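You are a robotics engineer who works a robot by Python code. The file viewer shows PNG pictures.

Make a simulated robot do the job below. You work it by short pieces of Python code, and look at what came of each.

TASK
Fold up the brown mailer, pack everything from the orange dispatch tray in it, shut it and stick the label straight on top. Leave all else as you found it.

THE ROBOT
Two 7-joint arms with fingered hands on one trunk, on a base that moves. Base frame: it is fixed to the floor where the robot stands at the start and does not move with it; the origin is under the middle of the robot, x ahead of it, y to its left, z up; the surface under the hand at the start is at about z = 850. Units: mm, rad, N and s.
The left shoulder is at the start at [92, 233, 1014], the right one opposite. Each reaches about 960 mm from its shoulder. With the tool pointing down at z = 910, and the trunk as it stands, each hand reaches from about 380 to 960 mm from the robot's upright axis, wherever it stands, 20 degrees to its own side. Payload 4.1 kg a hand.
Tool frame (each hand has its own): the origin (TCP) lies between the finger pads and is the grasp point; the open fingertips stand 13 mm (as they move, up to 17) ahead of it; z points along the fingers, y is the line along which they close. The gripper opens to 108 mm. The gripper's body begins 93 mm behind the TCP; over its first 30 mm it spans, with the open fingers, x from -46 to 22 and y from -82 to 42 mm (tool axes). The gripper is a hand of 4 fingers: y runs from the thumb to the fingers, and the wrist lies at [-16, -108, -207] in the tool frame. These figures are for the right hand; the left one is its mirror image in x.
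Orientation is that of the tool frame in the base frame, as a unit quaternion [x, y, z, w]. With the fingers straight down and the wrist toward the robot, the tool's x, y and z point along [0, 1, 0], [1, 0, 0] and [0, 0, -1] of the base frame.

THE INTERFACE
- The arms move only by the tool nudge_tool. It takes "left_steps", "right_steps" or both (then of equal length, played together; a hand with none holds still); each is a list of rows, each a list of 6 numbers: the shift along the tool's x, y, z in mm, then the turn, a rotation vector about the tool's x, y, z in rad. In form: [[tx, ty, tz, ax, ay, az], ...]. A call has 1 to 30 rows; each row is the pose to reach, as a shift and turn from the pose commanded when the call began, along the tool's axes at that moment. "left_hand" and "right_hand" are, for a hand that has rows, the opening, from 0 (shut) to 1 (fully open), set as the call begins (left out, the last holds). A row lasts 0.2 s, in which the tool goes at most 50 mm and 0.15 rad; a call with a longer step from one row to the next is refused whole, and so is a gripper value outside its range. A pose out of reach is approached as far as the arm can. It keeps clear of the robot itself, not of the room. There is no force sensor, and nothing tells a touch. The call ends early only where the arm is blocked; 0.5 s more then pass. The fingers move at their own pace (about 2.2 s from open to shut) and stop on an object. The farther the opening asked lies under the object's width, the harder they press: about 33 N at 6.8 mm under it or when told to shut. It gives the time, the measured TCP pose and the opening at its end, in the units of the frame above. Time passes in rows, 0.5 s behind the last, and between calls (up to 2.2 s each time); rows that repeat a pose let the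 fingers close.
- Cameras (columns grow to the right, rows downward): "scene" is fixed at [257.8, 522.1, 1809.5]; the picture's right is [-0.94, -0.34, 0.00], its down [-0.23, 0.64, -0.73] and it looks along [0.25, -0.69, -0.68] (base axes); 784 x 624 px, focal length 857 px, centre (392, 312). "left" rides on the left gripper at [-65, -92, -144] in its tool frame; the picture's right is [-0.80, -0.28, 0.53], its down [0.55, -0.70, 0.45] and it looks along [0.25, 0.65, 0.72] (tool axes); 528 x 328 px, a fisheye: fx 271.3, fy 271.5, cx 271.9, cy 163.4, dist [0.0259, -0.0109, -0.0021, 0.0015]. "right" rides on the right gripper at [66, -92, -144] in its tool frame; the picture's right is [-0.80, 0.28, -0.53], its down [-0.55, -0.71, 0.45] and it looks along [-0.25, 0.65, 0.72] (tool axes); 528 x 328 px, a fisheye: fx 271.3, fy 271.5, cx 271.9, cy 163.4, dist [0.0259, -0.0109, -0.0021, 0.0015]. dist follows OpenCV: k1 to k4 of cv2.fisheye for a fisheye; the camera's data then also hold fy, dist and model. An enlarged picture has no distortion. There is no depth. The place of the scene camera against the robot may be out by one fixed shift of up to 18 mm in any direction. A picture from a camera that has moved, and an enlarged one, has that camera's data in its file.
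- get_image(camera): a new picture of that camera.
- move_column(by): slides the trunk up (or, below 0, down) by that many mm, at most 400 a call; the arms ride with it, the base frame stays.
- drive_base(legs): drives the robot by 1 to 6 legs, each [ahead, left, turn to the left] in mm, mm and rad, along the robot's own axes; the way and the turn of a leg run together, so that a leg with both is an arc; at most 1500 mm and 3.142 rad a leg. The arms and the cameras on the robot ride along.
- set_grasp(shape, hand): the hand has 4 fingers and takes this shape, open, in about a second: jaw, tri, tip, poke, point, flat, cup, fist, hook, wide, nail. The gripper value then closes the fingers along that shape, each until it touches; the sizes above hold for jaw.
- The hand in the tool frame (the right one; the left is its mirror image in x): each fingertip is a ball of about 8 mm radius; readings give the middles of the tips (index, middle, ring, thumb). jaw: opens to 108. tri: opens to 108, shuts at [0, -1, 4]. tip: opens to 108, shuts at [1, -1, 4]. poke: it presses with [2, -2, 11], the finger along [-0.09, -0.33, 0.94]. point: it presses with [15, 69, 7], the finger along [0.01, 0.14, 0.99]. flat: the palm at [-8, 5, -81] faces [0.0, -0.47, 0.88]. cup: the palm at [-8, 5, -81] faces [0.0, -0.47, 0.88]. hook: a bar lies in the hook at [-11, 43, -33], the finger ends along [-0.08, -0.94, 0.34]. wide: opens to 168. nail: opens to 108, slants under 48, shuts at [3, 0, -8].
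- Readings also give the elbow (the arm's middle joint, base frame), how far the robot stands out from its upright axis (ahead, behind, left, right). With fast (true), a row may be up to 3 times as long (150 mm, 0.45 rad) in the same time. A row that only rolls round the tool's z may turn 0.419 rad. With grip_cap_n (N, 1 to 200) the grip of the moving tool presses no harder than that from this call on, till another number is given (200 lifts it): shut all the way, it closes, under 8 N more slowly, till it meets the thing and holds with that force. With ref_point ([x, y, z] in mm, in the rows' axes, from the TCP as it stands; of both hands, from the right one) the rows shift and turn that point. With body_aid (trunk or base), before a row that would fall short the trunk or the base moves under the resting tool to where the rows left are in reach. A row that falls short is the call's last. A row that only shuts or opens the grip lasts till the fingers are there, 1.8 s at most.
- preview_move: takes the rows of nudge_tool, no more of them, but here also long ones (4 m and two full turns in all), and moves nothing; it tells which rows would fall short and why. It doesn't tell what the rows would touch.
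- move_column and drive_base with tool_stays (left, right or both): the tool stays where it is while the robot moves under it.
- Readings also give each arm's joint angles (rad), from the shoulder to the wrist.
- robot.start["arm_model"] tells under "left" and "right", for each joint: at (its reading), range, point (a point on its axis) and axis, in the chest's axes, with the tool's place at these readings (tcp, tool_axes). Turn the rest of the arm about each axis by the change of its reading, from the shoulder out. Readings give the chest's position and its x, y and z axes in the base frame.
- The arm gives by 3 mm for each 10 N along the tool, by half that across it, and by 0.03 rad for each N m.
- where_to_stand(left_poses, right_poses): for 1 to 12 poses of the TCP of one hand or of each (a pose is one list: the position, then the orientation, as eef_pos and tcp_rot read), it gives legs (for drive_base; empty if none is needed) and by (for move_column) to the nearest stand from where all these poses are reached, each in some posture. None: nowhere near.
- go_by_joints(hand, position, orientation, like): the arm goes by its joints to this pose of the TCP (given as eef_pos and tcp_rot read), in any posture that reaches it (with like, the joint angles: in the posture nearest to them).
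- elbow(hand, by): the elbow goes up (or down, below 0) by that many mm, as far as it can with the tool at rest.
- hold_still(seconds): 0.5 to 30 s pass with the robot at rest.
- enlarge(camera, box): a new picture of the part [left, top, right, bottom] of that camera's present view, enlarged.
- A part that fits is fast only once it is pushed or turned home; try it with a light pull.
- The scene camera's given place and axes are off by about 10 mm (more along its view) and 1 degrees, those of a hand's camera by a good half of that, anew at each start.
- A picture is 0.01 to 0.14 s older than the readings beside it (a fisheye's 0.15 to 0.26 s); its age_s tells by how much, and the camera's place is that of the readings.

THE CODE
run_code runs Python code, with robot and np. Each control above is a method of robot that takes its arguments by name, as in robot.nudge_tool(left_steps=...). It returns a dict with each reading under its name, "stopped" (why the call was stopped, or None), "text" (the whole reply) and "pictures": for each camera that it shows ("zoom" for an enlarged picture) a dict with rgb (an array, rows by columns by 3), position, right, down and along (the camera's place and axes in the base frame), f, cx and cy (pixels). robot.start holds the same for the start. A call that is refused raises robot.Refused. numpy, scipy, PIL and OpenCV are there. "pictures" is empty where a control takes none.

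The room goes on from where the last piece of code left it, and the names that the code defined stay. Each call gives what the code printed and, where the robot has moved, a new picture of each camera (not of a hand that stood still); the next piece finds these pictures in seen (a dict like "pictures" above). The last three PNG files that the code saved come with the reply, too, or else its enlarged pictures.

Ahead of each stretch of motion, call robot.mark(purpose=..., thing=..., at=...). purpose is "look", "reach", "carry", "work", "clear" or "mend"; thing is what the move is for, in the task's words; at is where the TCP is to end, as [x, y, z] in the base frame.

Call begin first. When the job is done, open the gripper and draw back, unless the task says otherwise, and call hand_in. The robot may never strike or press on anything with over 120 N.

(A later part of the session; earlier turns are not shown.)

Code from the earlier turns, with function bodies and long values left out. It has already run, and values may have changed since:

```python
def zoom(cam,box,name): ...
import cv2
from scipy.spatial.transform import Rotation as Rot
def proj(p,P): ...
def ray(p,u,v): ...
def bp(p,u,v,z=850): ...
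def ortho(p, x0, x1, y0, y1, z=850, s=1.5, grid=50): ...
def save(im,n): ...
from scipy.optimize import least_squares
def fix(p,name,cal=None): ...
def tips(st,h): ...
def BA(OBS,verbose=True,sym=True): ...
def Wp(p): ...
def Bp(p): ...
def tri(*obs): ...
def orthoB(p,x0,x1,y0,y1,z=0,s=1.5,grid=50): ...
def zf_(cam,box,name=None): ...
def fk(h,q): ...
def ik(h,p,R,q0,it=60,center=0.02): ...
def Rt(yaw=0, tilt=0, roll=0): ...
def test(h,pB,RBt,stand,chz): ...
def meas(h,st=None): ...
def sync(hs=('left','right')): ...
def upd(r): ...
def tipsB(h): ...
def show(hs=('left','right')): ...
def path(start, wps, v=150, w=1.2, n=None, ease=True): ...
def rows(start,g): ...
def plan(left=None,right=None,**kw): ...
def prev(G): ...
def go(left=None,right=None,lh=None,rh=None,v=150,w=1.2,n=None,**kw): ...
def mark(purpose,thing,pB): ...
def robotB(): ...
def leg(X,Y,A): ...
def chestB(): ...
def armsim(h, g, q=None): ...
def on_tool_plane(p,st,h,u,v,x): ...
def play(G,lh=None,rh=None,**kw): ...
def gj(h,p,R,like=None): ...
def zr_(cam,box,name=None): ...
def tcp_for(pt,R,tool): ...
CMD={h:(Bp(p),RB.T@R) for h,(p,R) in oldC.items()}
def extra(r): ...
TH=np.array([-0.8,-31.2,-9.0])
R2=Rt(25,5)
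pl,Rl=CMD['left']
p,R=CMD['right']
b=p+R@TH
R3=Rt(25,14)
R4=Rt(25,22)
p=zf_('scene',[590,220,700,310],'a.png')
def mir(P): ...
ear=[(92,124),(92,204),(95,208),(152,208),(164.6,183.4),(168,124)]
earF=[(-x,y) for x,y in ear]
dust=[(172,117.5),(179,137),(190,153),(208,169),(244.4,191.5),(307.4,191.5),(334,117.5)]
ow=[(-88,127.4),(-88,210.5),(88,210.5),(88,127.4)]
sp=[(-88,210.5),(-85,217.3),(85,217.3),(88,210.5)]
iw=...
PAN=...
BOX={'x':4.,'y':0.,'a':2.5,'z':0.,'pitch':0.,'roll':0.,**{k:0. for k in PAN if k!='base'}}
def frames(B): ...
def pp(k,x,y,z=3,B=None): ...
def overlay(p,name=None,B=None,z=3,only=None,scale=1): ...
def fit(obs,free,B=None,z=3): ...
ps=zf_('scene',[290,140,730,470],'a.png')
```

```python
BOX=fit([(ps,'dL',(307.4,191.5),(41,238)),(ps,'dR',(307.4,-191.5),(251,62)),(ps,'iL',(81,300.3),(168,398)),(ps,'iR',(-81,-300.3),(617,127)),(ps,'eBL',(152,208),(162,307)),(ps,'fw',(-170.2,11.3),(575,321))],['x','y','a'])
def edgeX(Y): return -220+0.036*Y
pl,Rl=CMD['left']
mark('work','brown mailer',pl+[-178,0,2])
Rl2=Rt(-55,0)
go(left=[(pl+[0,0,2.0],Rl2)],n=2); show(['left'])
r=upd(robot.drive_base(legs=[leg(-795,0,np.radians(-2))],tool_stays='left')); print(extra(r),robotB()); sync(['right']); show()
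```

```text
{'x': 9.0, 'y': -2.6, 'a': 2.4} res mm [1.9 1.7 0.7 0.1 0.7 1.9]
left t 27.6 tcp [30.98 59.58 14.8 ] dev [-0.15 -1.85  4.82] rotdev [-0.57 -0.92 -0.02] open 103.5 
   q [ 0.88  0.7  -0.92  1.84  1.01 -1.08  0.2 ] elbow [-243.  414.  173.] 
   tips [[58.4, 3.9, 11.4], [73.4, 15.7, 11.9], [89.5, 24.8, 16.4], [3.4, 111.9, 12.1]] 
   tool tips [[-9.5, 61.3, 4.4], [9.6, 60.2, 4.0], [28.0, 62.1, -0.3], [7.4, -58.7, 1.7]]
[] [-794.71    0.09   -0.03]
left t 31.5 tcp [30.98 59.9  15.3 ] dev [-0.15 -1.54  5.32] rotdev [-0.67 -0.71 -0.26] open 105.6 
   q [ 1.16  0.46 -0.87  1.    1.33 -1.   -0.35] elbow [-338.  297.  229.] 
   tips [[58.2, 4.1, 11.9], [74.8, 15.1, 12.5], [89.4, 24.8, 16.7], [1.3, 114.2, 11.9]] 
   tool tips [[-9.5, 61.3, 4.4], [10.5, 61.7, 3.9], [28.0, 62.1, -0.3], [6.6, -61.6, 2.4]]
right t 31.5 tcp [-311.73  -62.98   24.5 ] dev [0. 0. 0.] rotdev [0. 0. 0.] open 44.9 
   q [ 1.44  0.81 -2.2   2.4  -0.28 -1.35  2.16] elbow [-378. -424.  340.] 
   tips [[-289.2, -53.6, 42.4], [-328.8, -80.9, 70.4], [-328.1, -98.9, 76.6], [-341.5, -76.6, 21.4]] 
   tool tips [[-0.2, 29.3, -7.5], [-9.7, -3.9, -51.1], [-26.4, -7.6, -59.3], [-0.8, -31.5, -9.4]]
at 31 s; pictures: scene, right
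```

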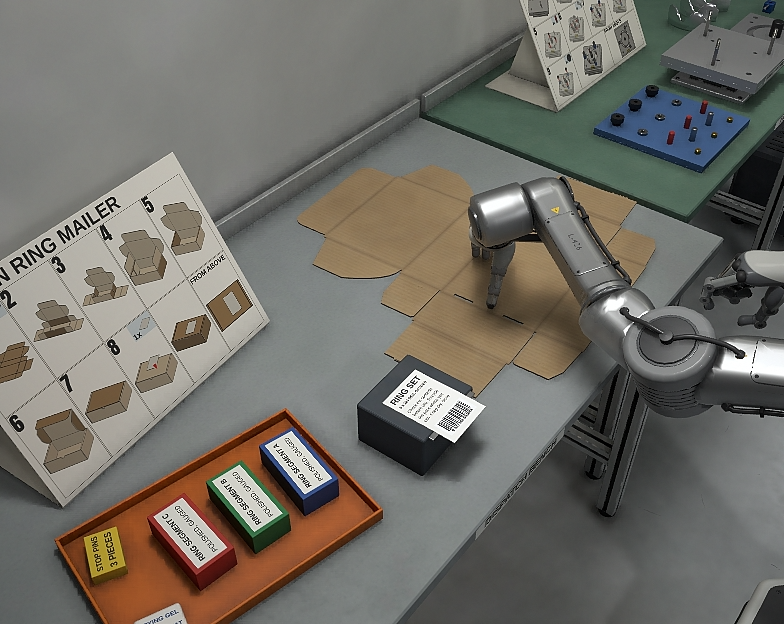

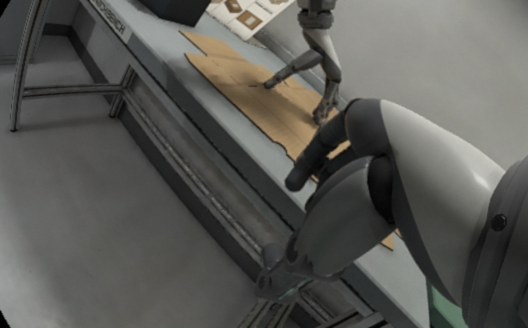

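```python
def rz(a): return Rot.from_euler('z',a,degrees=True).as_matrix()
pl,Rl=CMD['left']; c0=np.array([BOX['x'],BOX['y'],0]); c1=np.array([-172,0,0]); da=-2-BOX['a']
pl1=pl+[0,0,1.8]; pl2=c1+rz(da)@(pl1-c0)
R5=Rt(25,40)
mark('work','brown mailer',pl2)
G=plan(left=[(pl1+[-3,0,0],Rl),(pl2,rz(da)@Rl)],right=[(tcp_for((-368,-85,12),Rt(25,32),TH),Rt(25,32)),(tcp_for((-368,-88,-13),R5,TH),R5)],v=90); prev(G)
play(G); show()
ps=zf_('scene',[340,170,784,520],'a.png')
BOX.update(x=-172,y=0,a=-2); overlay(ps,'b.png')
```

```text
every row is in reach
left fingertips at the last pose, as now bent (base frame): [[296.0, -598.0, 861.0], [315.0, -595.0, 861.0], [333.0, -591.0, 865.0], [285.0, -476.0, 861.0]]
right fingertips at the last pose, as now bent (base frame): [[81.0, -605.0, 875.0], [29.0, -621.0, 886.0], [23.0, -639.0, 890.0], [34.0, -612.0, 836.0]]
left t 34.4 tcp [-144.26   62.03   14.6 ] dev [ 0.8  -0.11  2.82] rotdev [-0.8  -0.73 -0.28] open 104.7 
   q [ 0.85  0.74 -0.88  1.86  1.06 -1.08  0.11] elbow [-415.  423.  177.] 
   tips [[-121.4, 4.3, 11.3], [-105.1, 13.8, 12.0], [-88.7, 22.6, 16.2], [-169.7, 118.5, 11.1]] 
   tool tips [[-9.5, 61.3, 4.4], [9.4, 61.3, 3.8], [28.0, 62.1, -0.3], [6.6, -61.6, 2.4]]
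right t 34.4 tcp [-340.53  -73.41    0.1 ] dev [ 0.91  1.31 -0.06] rotdev [-0.11  0.28 -0.17] open 44.9 
   q [ 1.11  0.81 -2.18  2.27 -0.82 -1.5   2.12] elbow [-423. -463.  234.] 
   tips [[-324.3, -66.2, 24.6], [-368.8, -97.2, 36.9], [-369.1, -115.7, 40.9], [-367.6, -86.8, -12.8]] 
   tool tips [[-0.2, 29.3, -7.5], [-9.7, -3.9, -51.1], [-26.4, -7.6, -59.3], [-0.8, -31.5, -9.4]]
at 34 s; pictures: scene, right, left, a.png, b.png
```

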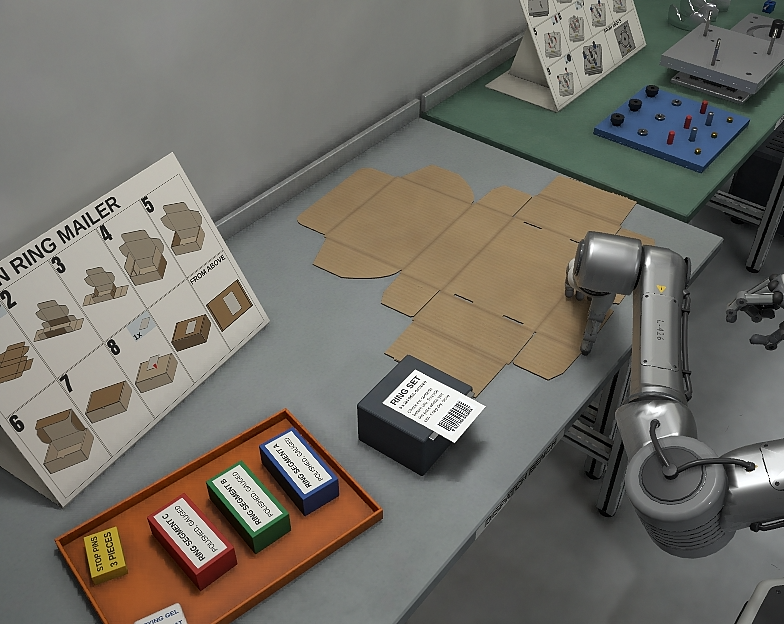

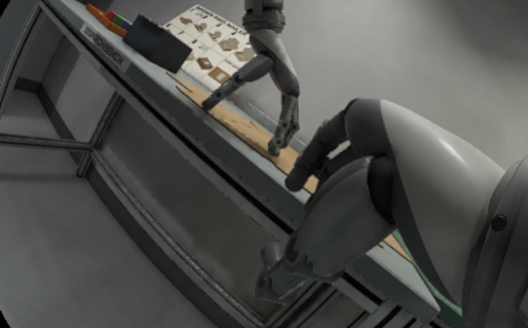

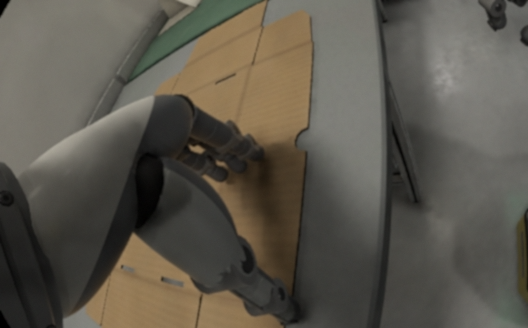

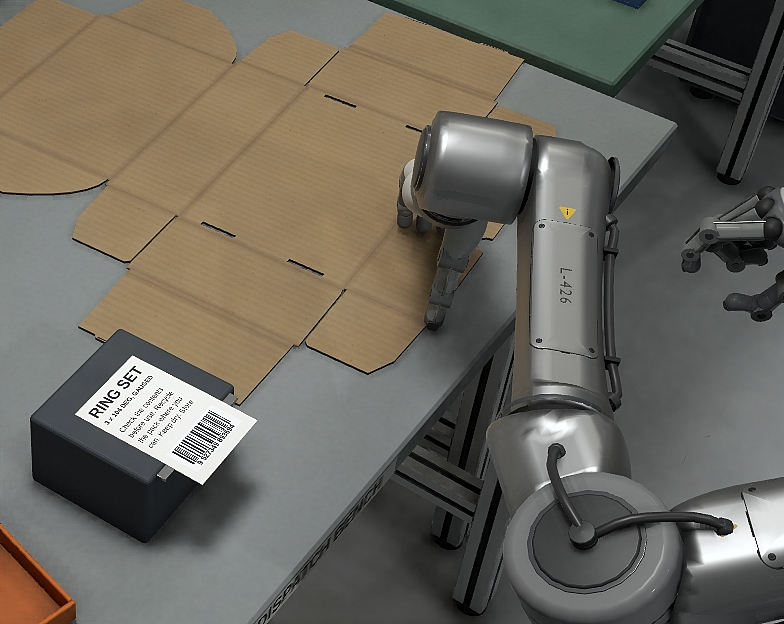

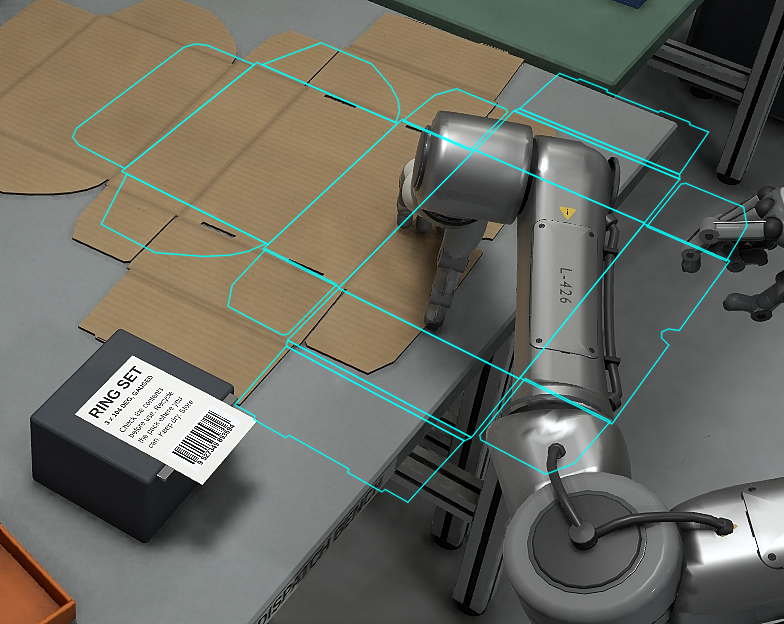

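```python
BOX.update(x=9.0,y=-2.6,a=2.4)
FI=np.array([0,61.3,4.2])
RL,RR=Rt(0,-5),Rt(0,-5)
tl,tr=np.array([99,260,8.3]),np.array([121,-259,8.3])
pl,Rl=CMD['left']; pr,Rr=CMD['right']
mark('mend','brown mailer',tcp_for(tl,RL,FI))
G=plan(left=[(pl+[10,10,30],Rt(-55,0)),(tcp_for(tl+[-15,-15,45],RL,FI),Rt(-8,-4)),(tcp_for(tl+[0,0,6],RL,FI),RL)],
       right=[(pr+[25,-20,60],Rt(22,28)),(tcp_for(tr+[-30,10,55],RR,FI),Rt(3,-2)),(tcp_for(tr+[0,0,8],RR,FI),RR)],v=220); print(len(G['left'])); prev(G)
for h in G:
    for o in armsim(h,G[h])[::4]: print(h,o[0],round(o[1],1),o[3][3].round())
play(G,rh=1.0); show()
```

```text
15
every row is in reach
left fingertips at the last pose, as now bent (base frame): [[581.0, -431.0, 867.0], [587.0, -413.0, 867.0], [594.0, -396.0, 871.0], [470.0, -379.0, 878.0]]
right fingertips at the last pose, as now bent (base frame): [[420.0, -913.0, 881.0], [388.0, -914.0, 927.0], [380.0, -929.0, 936.0], [362.0, -896.0, 887.0]]
left [ 0.87  0.74 -0.89  1.85  1.07 -1.1   0.14] 0.0 [-408.  423.  180.]
left [ 0.92  0.8  -0.87  1.79  1.01 -1.14  0.36] 0.0 [-402.  435.  206.]
left [ 0.99  0.82 -0.88  1.56  0.98 -1.14  0.49] 0.0 [-393.  435.  229.]
left [ 1.06  0.77 -0.92  1.31  0.92 -1.15  0.65] 0.0 [-375.  413.  243.]
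right [ 1.02  0.89 -2.04  2.31 -0.78 -1.39  2.01] 0.0 [-444. -483.  226.]
right [ 1.1   1.09 -1.67  2.39 -0.09 -1.15  1.75] 0.0 [-464. -525.  294.]
right [ 1.27  1.06 -1.56  1.94  0.54 -0.86  1.45] 0.0 [-436. -504.  339.]
right [ 1.41  0.8  -1.55  1.26  1.19 -0.83  0.9 ] 0.0 [-369. -411.  348.]
left t 38.4 tcp [ 39.97 259.63  25.6 ] dev [ 1.67 -0.37  1.77] rotdev [-0.68 -0.67 -0.23] open 105.5 
   q [ 1.    0.7  -0.81  1.23  0.81 -1.18  0.68] elbow [-378.  394.  210.] 
   tips [[100.7, 249.8, 16.7], [101.4, 268.9, 17.1], [102.0, 287.3, 20.9], [-21.6, 266.5, 27.8]] 
   tool tips [[-9.5, 61.3, 4.4], [9.6, 61.8, 3.7], [28.0, 62.1, -0.3], [6.6, -61.6, 2.4]]
right t 38.4 tcp [  60.92 -259.05   25.9 ] dev [ 0.62 -0.05  0.07] rotdev [-0.    0.25 -0.35] open 100.2 
   q [ 1.59  0.63 -2.04  1.03  1.63 -0.57  0.84] elbow [-345. -342.  381.] 
   tips [[121.6, -259.7, 17.1], [61.7, -268.7, 77.1], [58.6, -285.4, 85.6], [0.9, -265.7, 29.6]] 
   tool tips [[-0.3, 61.2, 3.2], [-9.7, -3.9, -51.1], [-26.4, -7.6, -59.3], [-7.0, -60.1, 1.8]]
at 39 s; pictures: scene, right, left
```

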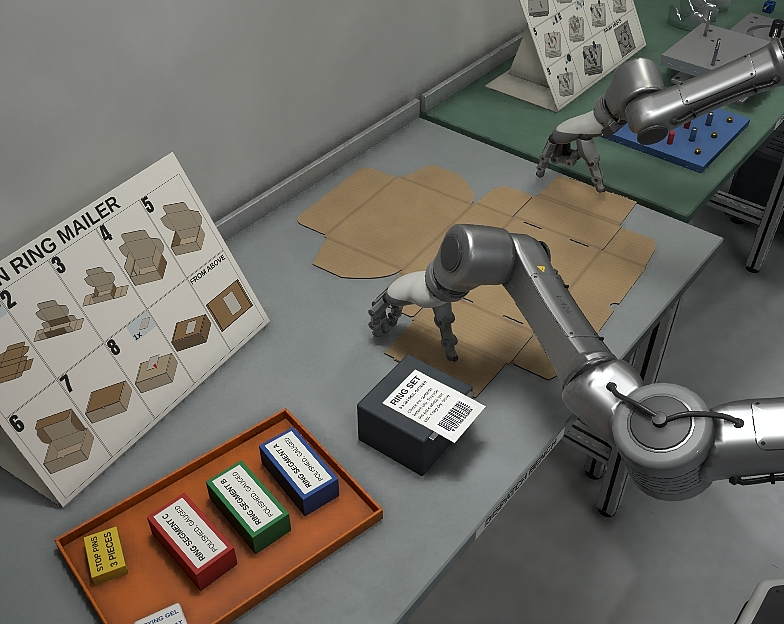

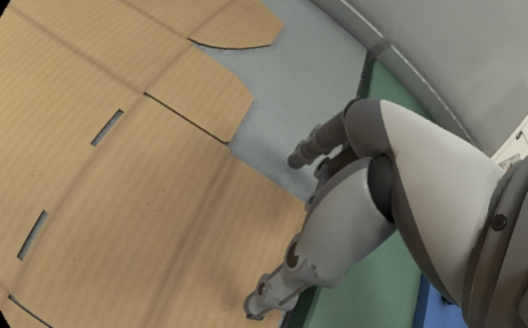

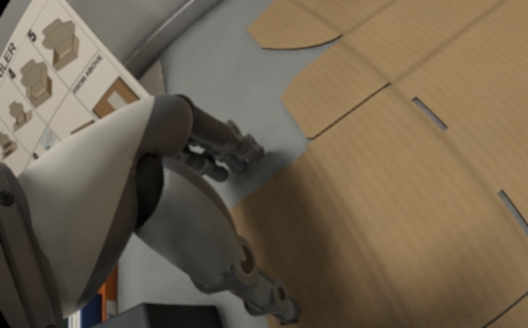

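```python
pl,Rl=CMD['left']; pr,Rr=CMD['right']
dl=np.array([-80+6.3-101,257-259.4,-8.2]); dr=np.array([-98.1+6.3-121.6,-262.7+259.7,-8.4])
mark('work','brown mailer',pl+dl)
G=plan(left=[(pl+[-4,0,-8.2],Rl),(pl+[-14,0,-8.2],Rl),(pl+dl,rz(-2)@Rl)],right=[(pr+[-4,0,-8.4],Rr),(pr+[-14,0,-8.4],Rr),(pr+dr,rz(-2)@Rr)],v=90)
play(G); show()
ps=zf_('scene',[340,170,784,520],'a.png')
B=dict(BOX); B.update(x=-172,y=0,a=-2); overlay(ps,'b.png',B)
```

```text
left t 41.9 tcp [-133.38  257.75   17.6 ] dev [3.02 0.15 1.97] rotdev [-0.47 -1.6   0.04] open 105.6 
   q [ 0.65  0.95 -0.74  1.98  0.67 -1.35  0.97] elbow [-484.  502.  172.] 
   tips [[-72.8, 246.1, 9.7], [-71.6, 265.1, 9.7], [-70.4, 283.6, 14.0], [-194.7, 266.5, 18.8]] 
   tool tips [[-9.5, 61.3, 4.4], [9.5, 61.8, 4.2], [28.0, 62.1, -0.3], [6.6, -61.6, 2.4]]
right t 41.9 tcp [-153.56 -261.83   16.8 ] dev [-0.46  0.17 -0.63] rotdev [-0.08 -0.32 -0.07] open 99.9 
   q [ 1.61  1.09 -2.09  2.    0.7  -0.77  1.75] elbow [-431. -491.  424.] 
   tips [[-92.9, -264.3, 8.6], [-153.6, -271.5, 68.1], [-157.2, -288.0, 76.6], [-213.8, -266.7, 19.9]] 
   tool tips [[-0.3, 61.2, 3.2], [-9.7, -3.9, -51.1], [-26.4, -7.6, -59.3], [-7.0, -60.1, 1.8]]
at 42 s; pictures: scene, right, left, a.png, b.png
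```

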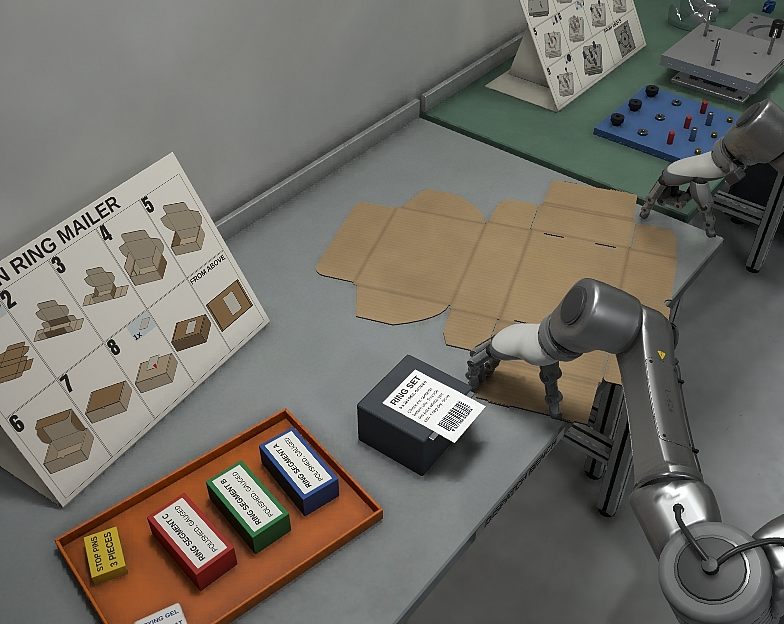

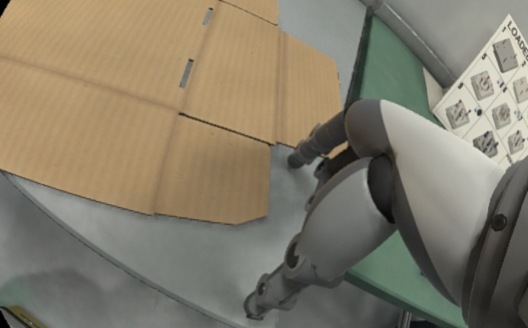

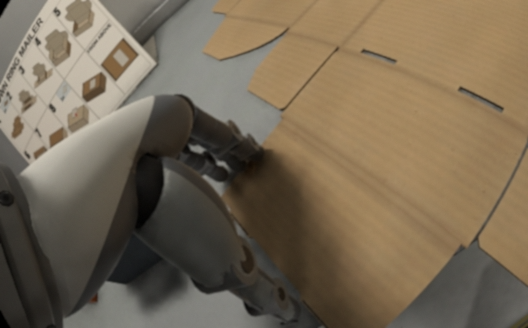

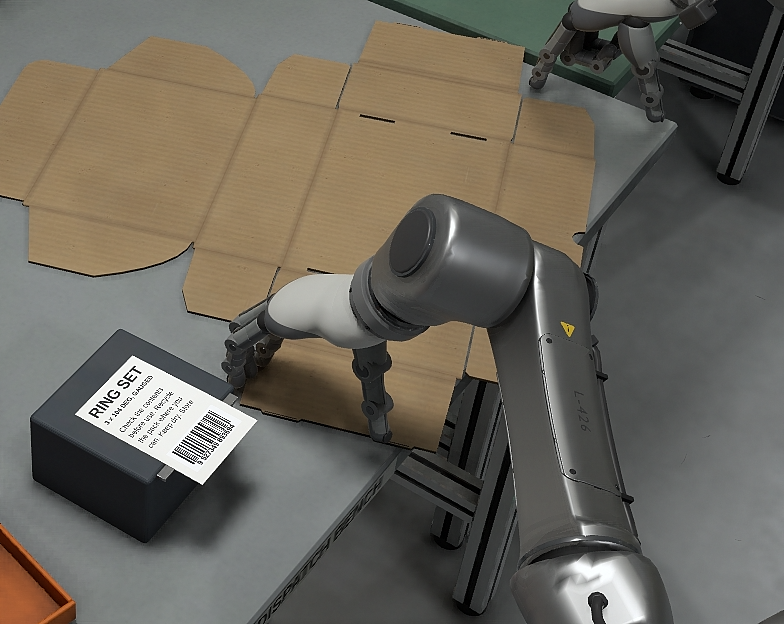

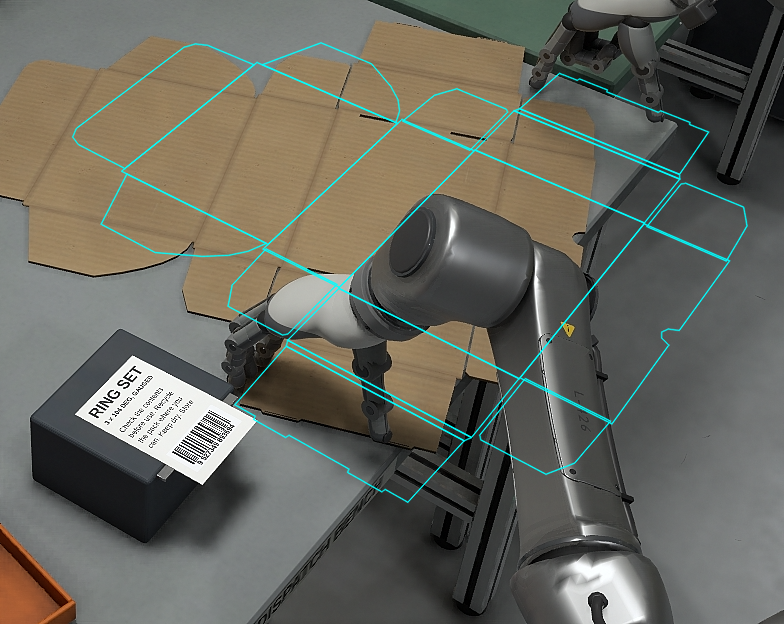

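```python
BOX=fit([(ps,'dL',(307.4,191.5),(29,261)),(ps,'dL',(244.4,191.5),(94,274)),(ps,'dR',(307.4,-191.5),(150,37)),(ps,'iR',(81,-300.3),(375,21)),(ps,'iR',(-81,-300.3),(524,46)),(ps,'eBL',(152,208),(187,311)),(ps,'fw',(-170.2,-11.3),(586,232)),(ps,'iL',(-81,300.3),(440,449))],['x','y','a'])
overlay(ps,'a.png')
print(pp('iR',83,-260),pp('iL',83,260),pp('iR',81,-300),pp('iR',-81,-300),pp('dL',307,191),pp('dL',244,191))
```

```text
{'x': -67.9, 'y': -16.9, 'a': 18.2} res mm [0.6 1.6 1.6 1.7 0.3 1.2 1.1 2.6]
[  92.3  -237.85    3.  ] [-70.35 256.06   3.  ] [ 102.92 -276.47    3.  ] [ -50.95 -327.14    3.  ] [163.99 260.59   3.  ] [104.15 240.88   3.  ]
at 42 s; pictures: a.png
```

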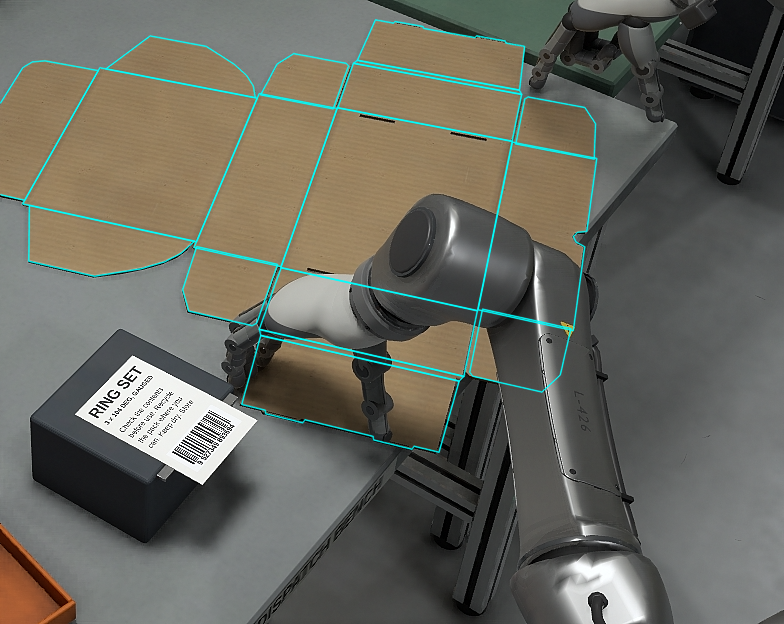

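```python
def seq(h,*segs):
    # segs: (waypoints, dict(v=..)); each segment ends exactly on its last waypoint
    g=[]; s=CMD[h]
    for w_,kw in segs:
        g+=path(s,w_,**kw); s=g[-1]
    return g
def hold(g,n): return list(g)+[g[-1]]*n
FR_=np.array([-0.3,61.2,3.2])
pr,Rr=CMD['right']; off=tipsB('right')[0]-(pr+Rr@FR_); print(off)
t0=pp('iR',83+17,-262); t0[2]=7.2; piv=np.array([-73,250,0])
arc=[]
for a in np.linspace(0,-20.2,6):
    t=piv+rz(a)@(pp('iR',83+6.3,-262)-piv)+np.array([-9,0,0])*(a/-20.2); t[2]=7.2; arc.append(t)
print(t0,arc[-1])
Ra=Rt(8,-5)
mark('mend','brown mailer',tcp_for(arc[-1],Rr,FR_))
g=seq('right',([(pr+[10,0,22],Rr),(tcp_for(t0+[-15,0,24],Ra,FR_),Ra),(tcp_for(t0+[0,0,10],Ra,FR_),Ra)],dict(v=200)),([(tcp_for(t0,Ra,FR_),Ra)],dict(n=2)))
play({'right':g}); show(['right'])
print(zf_('right',[200,80,380,240],'a.png')['f'])
```

```text
[-0.41  0.08 -0.29]
[ 109.08 -234.43    7.2 ] [ -89.09 -267.14    7.2 ]
right t 44.9 tcp [  49.26 -241.02   16.2 ] dev [0.33 1.56 0.48] rotdev [-0.06 -0.14 -0.09] open 99.9 
   q [ 1.58  0.64 -2.02  1.08  1.64 -0.52  0.72] elbow [-346. -350.  375.] 
   tips [[109.4, -233.0, 7.8], [51.0, -250.5, 67.5], [50.4, -267.4, 76.0], [-9.2, -256.2, 19.5]] 
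   tool tips [[-0.3, 61.2, 3.2], [-9.7, -3.9, -51.1], [-26.4, -7.6, -59.3], [-7.0, -60.1, 1.8]]
741.0
at 45 s; pictures: scene, right, a.png
```

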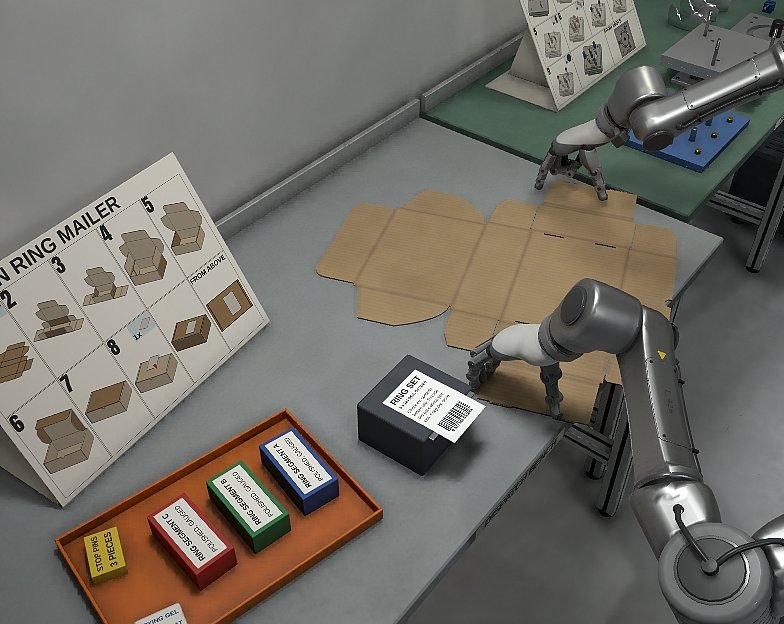

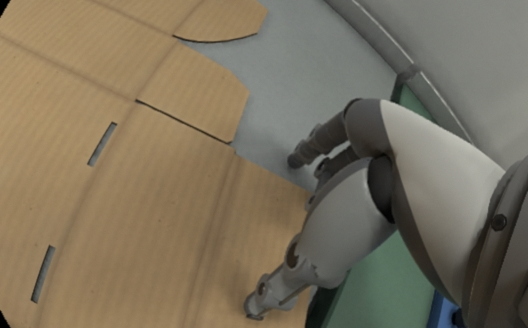

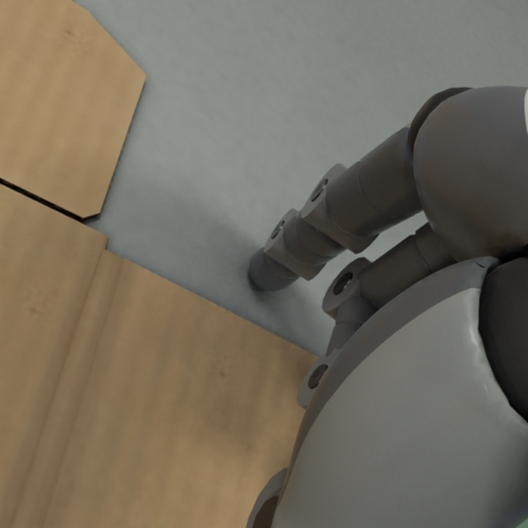

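```python
pl,Rl=CMD['left']
G=plan(right=[(tcp_for(t+[0,0,-0.3],Rt(8-2*i,-5),FR_),Rt(8-2*i,-5)) for i,t in enumerate(arc)],left=[(pl+[-5,0,0],Rl)],v=80)
play(G); show()
ps=zf_('scene',[340,170,784,520],'a.png')
B=dict(BOX); B.update(x=-168,y=-5,a=-2); overlay(ps,'b.png',B)
```

```text
left t 50.3 tcp [-139.05  257.12   18.4 ] dev [ 2.35 -0.48  2.77] rotdev [-0.61 -1.21  0.04] open 105.7 
   q [ 0.64  0.95 -0.73  2.    0.67 -1.36  0.98] elbow [-488.  502.  172.] 
   tips [[-78.5, 245.5, 10.1], [-78.1, 263.7, 9.0], [-76.1, 282.9, 14.3], [-200.4, 265.8, 20.0]] 
   tool tips [[-9.5, 61.3, 4.4], [8.8, 61.2, 5.3], [28.0, 62.1, -0.3], [6.6, -61.6, 2.4]]
right t 50.3 tcp [-148.26 -264.67   16.  ] dev [1.47 0.05 0.58] rotdev [-0.05 -0.48  0.02] open 99.3 
   q [ 1.57  1.1  -2.05  1.99  0.71 -0.78  1.71] elbow [-435. -496.  417.] 
   tips [[-95.7, -266.6, 6.9], [-148.5, -274.3, 67.3], [-152.1, -290.9, 75.7], [-208.5, -269.6, 18.9]] 
   tool tips [[-0.1, 53.1, 4.9], [-9.7, -3.9, -51.1], [-26.4, -7.6, -59.3], [-7.0, -60.1, 1.8]]
at 51 s; pictures: scene, right, left, a.png, b.png
```

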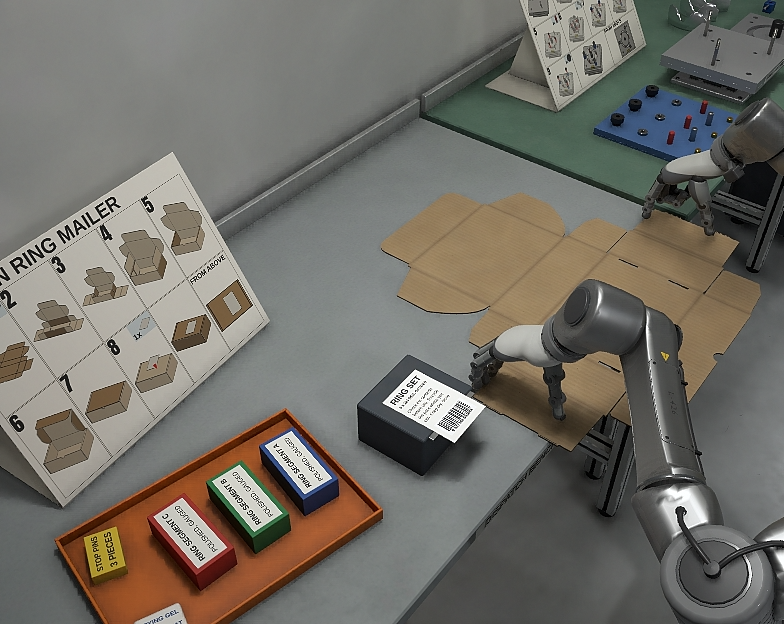

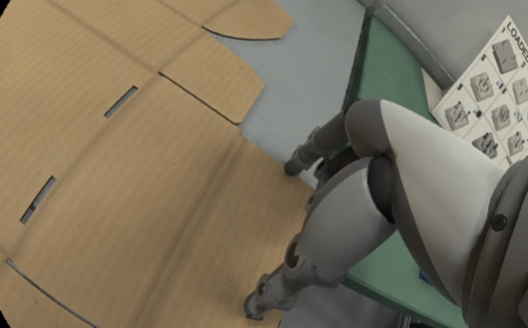

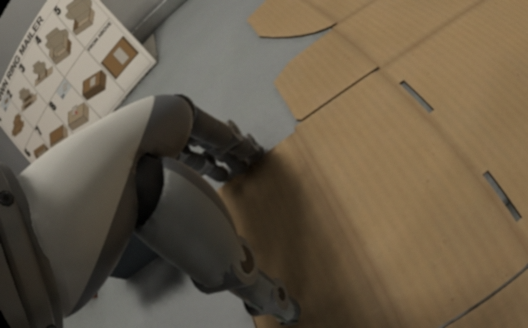

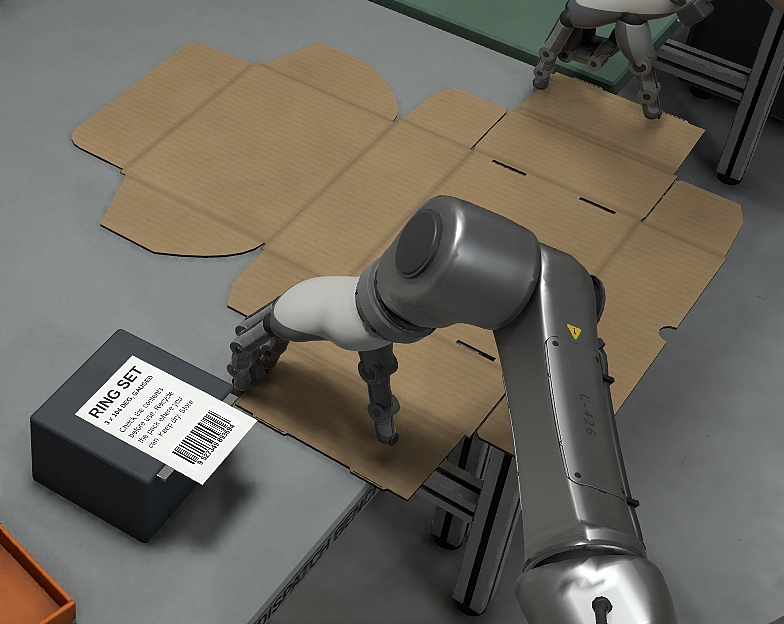

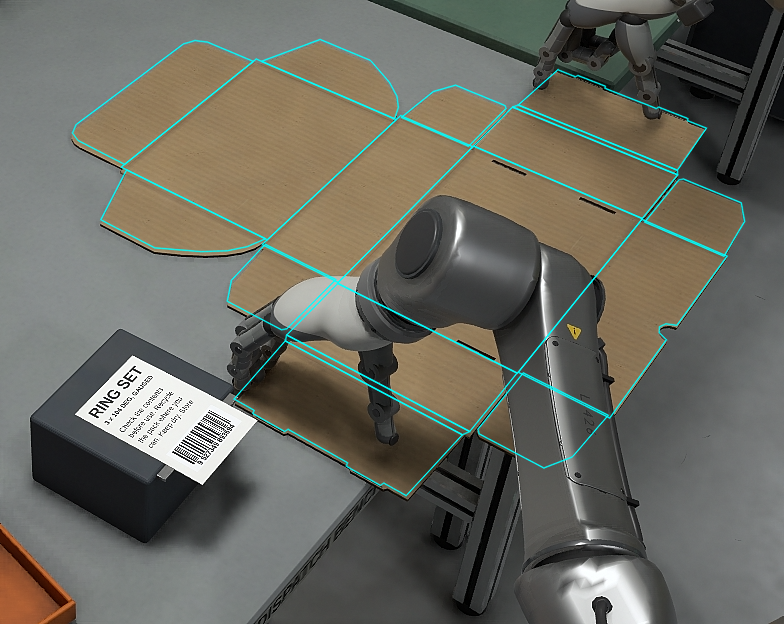

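```python
BOX.update(x=-168,y=-1,a=-2)
BOX=fit([(ps,'dL',(307.4,191.5),(100,224)),(ps,'dR',(307.4,-191.5),(320,43)),(ps,'iR',(-81,-300.3),(705,130)),(ps,'eFR',(-152,-208),(741,203)),(ps,'eBL',(152,208),(228,305)),(ps,'fw',(-170.2,-11.3),(676,328)),(ps,'iL',(-81,300.3),(409,498))],['x','y','a'])
def bf(x,y,z): return np.array([BOX['x'],BOX['y'],0])+rz(BOX['a'])@np.array([x,y,z],float)
def Rb(yaw=0,tilt=0,roll=0): return rz(BOX['a'])@Rt(yaw,tilt,roll)
pl,Rl=CMD['left']; pr,Rr=CMD['right']
R5=Rb(25,40); Rh=Rb(-55,1)
mark('reach','brown mailer front wall',tcp_for(bf(-192,-85,-14),R5,TH))
gl=seq('left',([(pl+[0,-5,28],Rl),(bf(25,75,42),Rb(-48,0)),(bf(25,60,24),Rh)],dict(v=160)),([(bf(25,60,11.5),Rh)],dict(n=3)))
gr=seq('right',([(pr+[-5,5,30],Rr),(tcp_for(bf(-185,-110,35),Rb(22,30),TH),Rb(22,30)),(tcp_for(bf(-194,-86,10),Rb(25,38),TH),Rb(25,38)),(tcp_for(bf(-192,-85,-14),R5,TH),R5)],dict(v=160)))
G={'left':gl,'right':gr}; print(len(gl),len(gr))
play(G,rh=0.41); show()
overlay(zf_('right',[100,30,400,328]),'a.png')
```

```text
{'x': -170.1, 'y': -1.8, 'a': -1.7} res mm [0.7 2.5 1.1 1.2 0.6 1.8 1.5]
12 11
left t 54.3 tcp [-140.97   56.57   14.8 ] dev [ 2.38 -0.86  3.3 ] rotdev [-0.67 -0.55 -0.03] open 105.7 
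   q [ 0.85  0.74 -0.9   1.87  1.02 -1.06  0.19] elbow [-411.  423.  170.] 
   tips [[-115.2, 0.0, 12.4], [-98.9, 10.4, 12.9], [-83.5, 20.0, 17.2], [-169.2, 111.6, 10.4]] 
   tool tips [[-9.5, 61.3, 4.4], [9.9, 61.6, 3.9], [28.0, 62.1, -0.3], [6.6, -61.6, 2.4]]
right t 54.3 tcp [-337.06  -68.13   -1.7 ] dev [ 0.59  0.41 -0.86] rotdev [-0.14  0.14 -0.13] open 43.3 
   q [ 1.05  0.81 -2.1   2.27 -0.8  -1.5   2.05] elbow [-426. -458.  213.] 
   tips [[-320.7, -61.1, 22.7], [-366.1, -91.0, 35.1], [-367.0, -109.6, 39.0], [-363.7, -80.2, -14.5]] 
   tool tips [[0.0, 29.3, -7.4], [-9.7, -3.9, -51.1], [-26.4, -7.6, -59.3], [-0.6, -30.6, -8.9]]
at 54 s; pictures: scene, right, left, a.png
```

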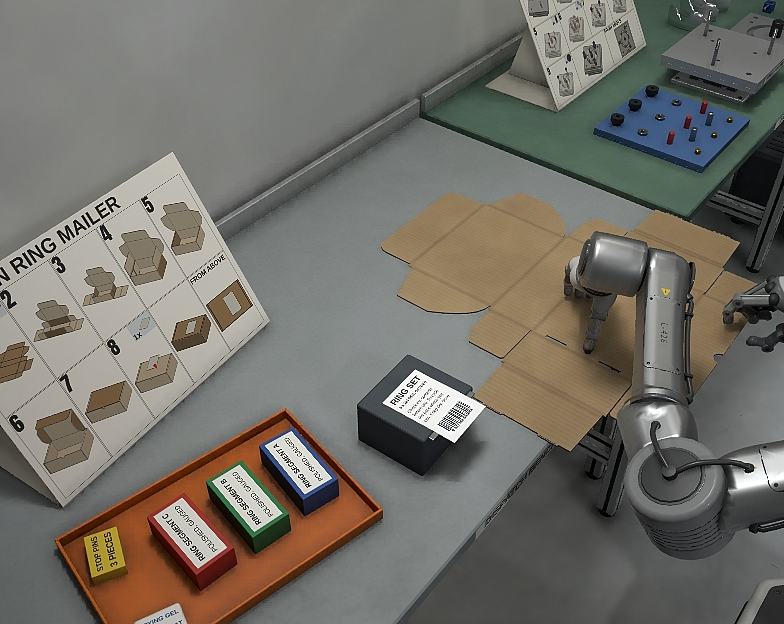

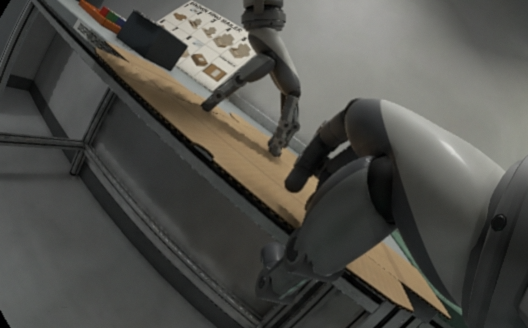

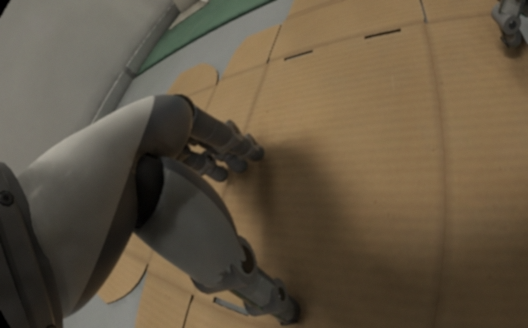

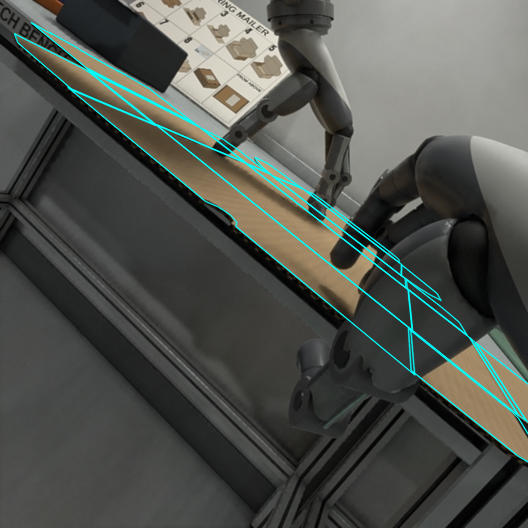

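```python
def fwp(th,y=-85,r=69,d=9.5):
    a=np.radians(th); return bf(-88.3-r*np.cos(a)-d*np.sin(a),y,1.5+r*np.sin(a)-d*np.cos(a))
pl,Rl=CMD['left']
wp=[(tcp_for(bf(-160,-85,-13),R5,TH),R5)]
for th in(10,25,40,55,70,85,100,115):
    R=Rb(25,max(0,40-th*0.4)); wp.append((tcp_for(fwp(th),R,TH),R))
mark('work','brown mailer front wall',wp[-1][0])
gr=path(CMD['right'],wp,v=70)
gl=path(CMD['left'],[(pl+[0,0,-2.5],Rb(-55,-0.3))],n=2)
play({'left':gl,'right':gr}); show()
B=dict(BOX,fw=115); overlay(zf_('scene',[480,170,784,470]),'a.png',B); overlay(zf_('right',[60,0,400,328]),'b.png',B)
```

```text
left t 57.2 tcp [-139.45   58.41   13.  ] dev [3.9  0.98 4.  ] rotdev [-0.99 -1.02  0.08] open 102.5 
   q [ 0.87  0.74 -0.92  1.87  1.02 -1.06  0.2 ] elbow [-412.  422.  178.] 
   tips [[-113.6, 1.9, 9.7], [-97.0, 10.9, 9.3], [-81.9, 22.0, 14.6], [-165.3, 111.4, 10.2]] 
   tool tips [[-9.5, 61.3, 4.4], [9.3, 63.0, 4.9], [28.0, 62.1, -0.3], [7.5, -58.5, 1.7]]
right t 57.2 tcp [-212.89  -69.89   59.5 ] dev [-0.83  1.77  0.45] rotdev [ 0.3   0.11 -0.04] open 42.5 
   q [ 1.67  0.88 -2.    2.18  0.56 -0.83  1.74] elbow [-380. -418.  433.] 
   tips [[-185.9, -58.4, 66.9], [-212.5, -80.6, 110.5], [-209.3, -97.5, 118.6], [-238.0, -82.5, 69.0]] 
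   tool tips [[0.0, 29.3, -7.4], [-9.7, -3.9, -51.1], [-26.4, -7.6, -59.3], [-1.6, -28.0, -9.5]]
at 57 s; pictures: scene, right, left, a.png, b.png
```

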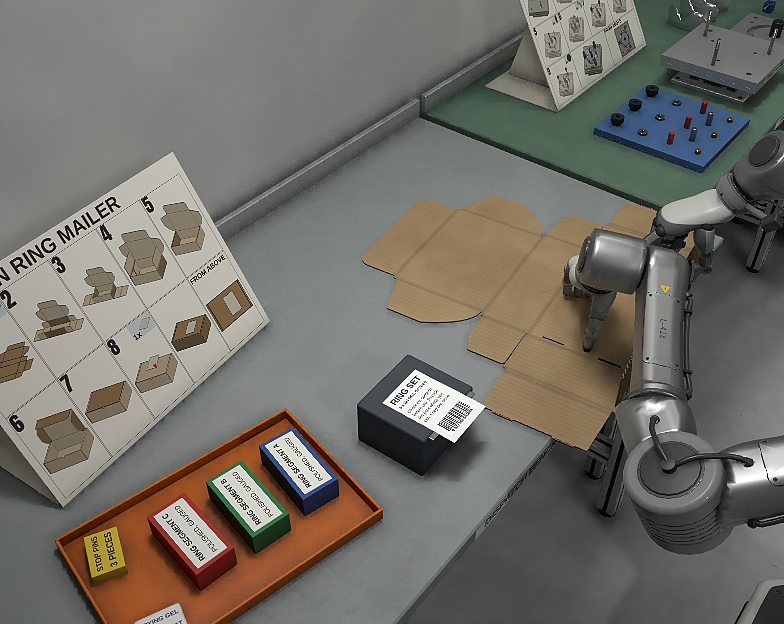

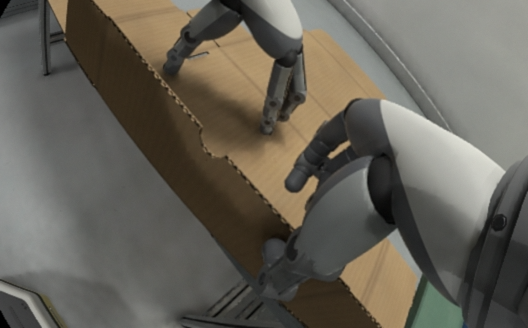

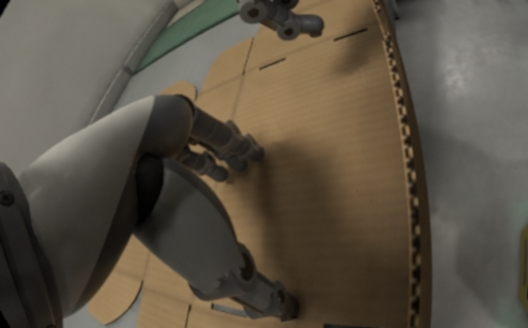

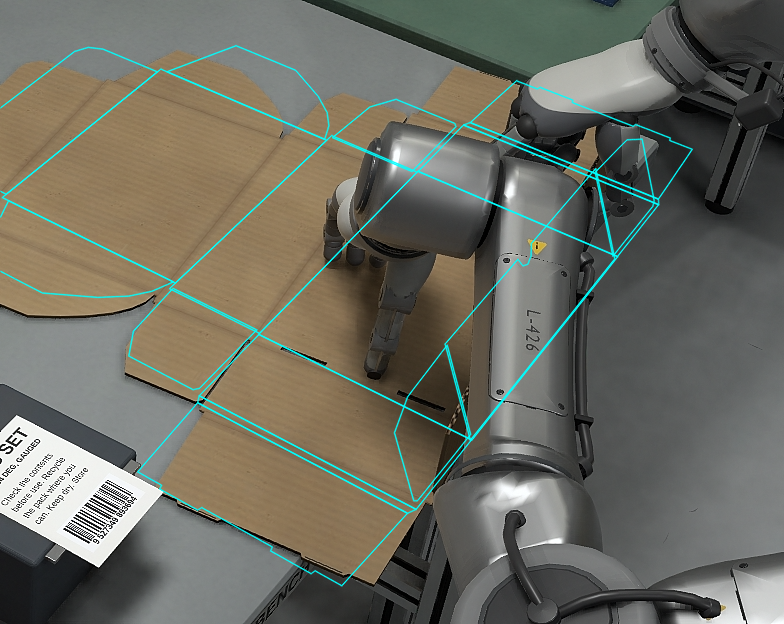

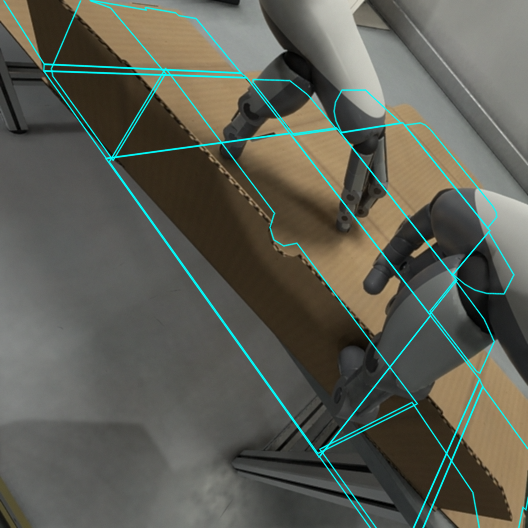

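```python
ps=zf_('scene',[340,170,784,520],'a.png'); pr_=zf_('right',[60,0,400,328],'b.png'); pl_=zf_('left',[230,0,528,328],'c.png')
```

```text
at 57 s; pictures: a.png, b.png, c.png
```

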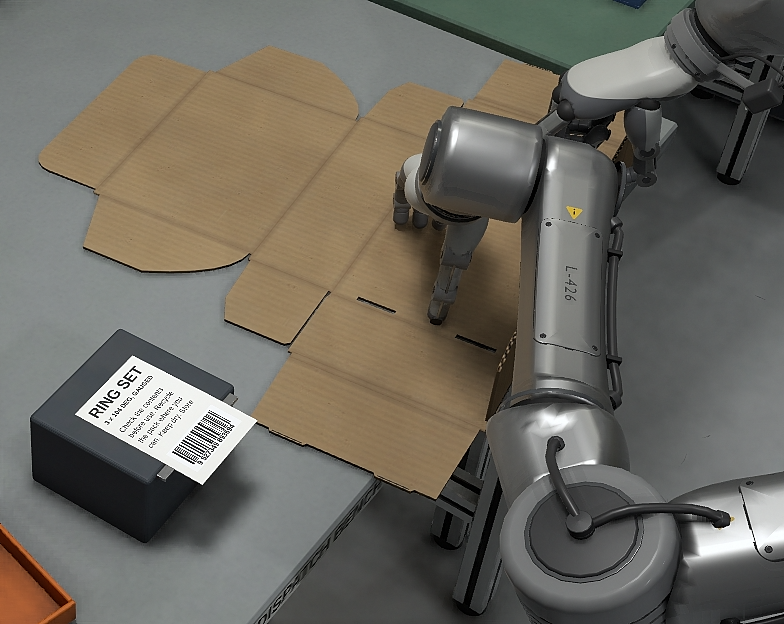

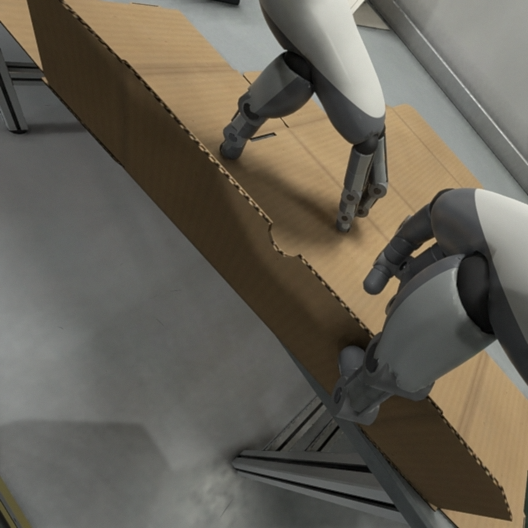

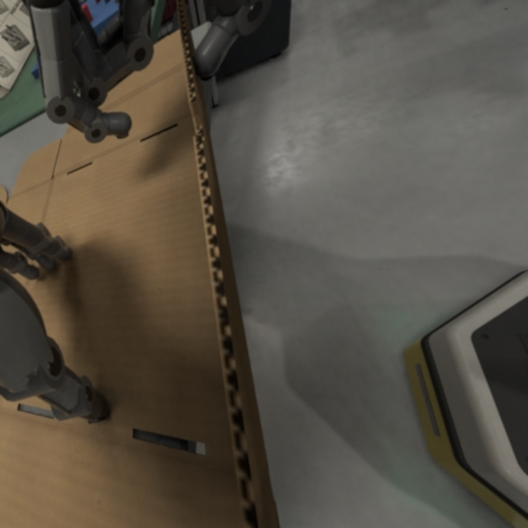

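```python
BOX.update(a=6,fw=95)
BOX=fit([(ps,'dL',(307.4,191.5),(83,245)),(ps,'dL',(244.4,191.5),(141,270)),(ps,'dR',(307.4,-191.5),(265,45)),(ps,'iR',(81,-300.3),(508,57)),(ps,'eBL',(152,208),(225,319)),(ps,'iL',(-81,300.3),(435,498)),
 (pr_,'fw',(-170.2,11.3,1.5),(270,224)),(pr_,'fw',(-170.2,-11.3,1.5),(300,256)),(pr_,'fw',(-170.2,126,1.5),(124,59)),(pr_,'eFR',(-152,-208,1.5),(511,519))],['x','y','a','fw'])
overlay(pr_,'a.png')
inv=lambda P:(np.asarray(P)-[BOX['x'],BOX['y'],0])@rz(BOX['a'])
print(inv(tipsB('left')),inv(tipsB('right')))
```

```text
{'x': -151.6, 'y': -2.4, 'a': 5.1, 'fw': 92.9} res mm [1.2 0.2 4.5 3.1 1.4 2.3 1.2 1.3 5.4 3. ]
[[ 38.23   0.92   9.71]
 [ 55.59   8.33   9.34]
 [ 71.56  18.06  14.63]
 [ -3.6  114.5   10.23]] [[-39.15 -52.75  66.91]
 [-67.61 -72.56 110.54]
 [-65.9  -89.62 118.65]
 [-93.09 -72.15  68.98]]
at 57 s; pictures: a.png
```

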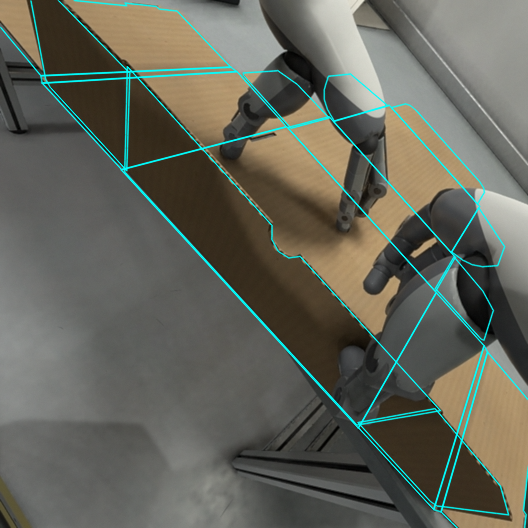

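```python
pl,Rl=CMD['left']
R=Rb(22,0)
mark('work','brown mailer front wall',tcp_for(fwp(115,-70),R,TH))
gl=path(CMD['left'],[(pl+[0,0,-5.5],Rot.from_rotvec(Rl[:,0]*np.radians(0.7)).as_matrix()@Rl)],n=3)
gr=[CMD['right']]*2+path(CMD['right'],[(tcp_for(fwp(104,-71),R,TH),R),(tcp_for(fwp(116,-70),R,TH),R)],v=45)
play({'left':gl,'right':gr}); show()
pr_=zf_('right',[60,0,400,328],'b.png'); overlay(pr_,'a.png',dict(BOX,fw=115))
go(right=[(tcp_for(fwp(90,-70),R,TH),R),(tcp_for(fwp(66,-70),Rb(22,10),TH),Rb(22,10))],v=90)
pr2=zf_('right',[60,0,400,328]); overlay(pr2,'b.png',dict(BOX,fw=85))
```

```text
left t 58.9 tcp [-140.14   56.62   13.7 ] dev [ 3.2  -0.81 10.2 ] rotdev [-1.63 -1.56 -0.04] open 102.2 
   q [ 0.87  0.74 -0.92  1.86  1.02 -1.06  0.19] elbow [-406.  420.  180.] 
   tips [[-114.4, 0.1, 10.5], [-97.5, 9.0, 10.9], [-82.7, 20.0, 15.5], [-165.9, 109.6, 10.8]] 
   tool tips [[-9.5, 61.3, 4.4], [9.5, 63.1, 4.2], [28.0, 62.1, -0.3], [7.5, -58.5, 1.7]]
right t 58.9 tcp [-186.07  -62.17   59.1 ] dev [-1.73  0.89  0.42] rotdev [ 0.3   0.12 -0.09] open 45.1 
   q [ 1.68  0.85 -2.    2.08  0.62 -0.73  1.63] elbow [-380. -408.  434.] 
   tips [[-159.9, -48.9, 66.5], [-185.0, -72.9, 110.1], [-180.7, -89.5, 118.2], [-213.0, -77.8, 67.8]] 
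   tool tips [[0.0, 29.3, -7.4], [-9.7, -3.9, -51.1], [-26.4, -7.6, -59.3], [-1.7, -31.1, -8.7]]
at 61 s; pictures: scene, right, a.png, b.png
```

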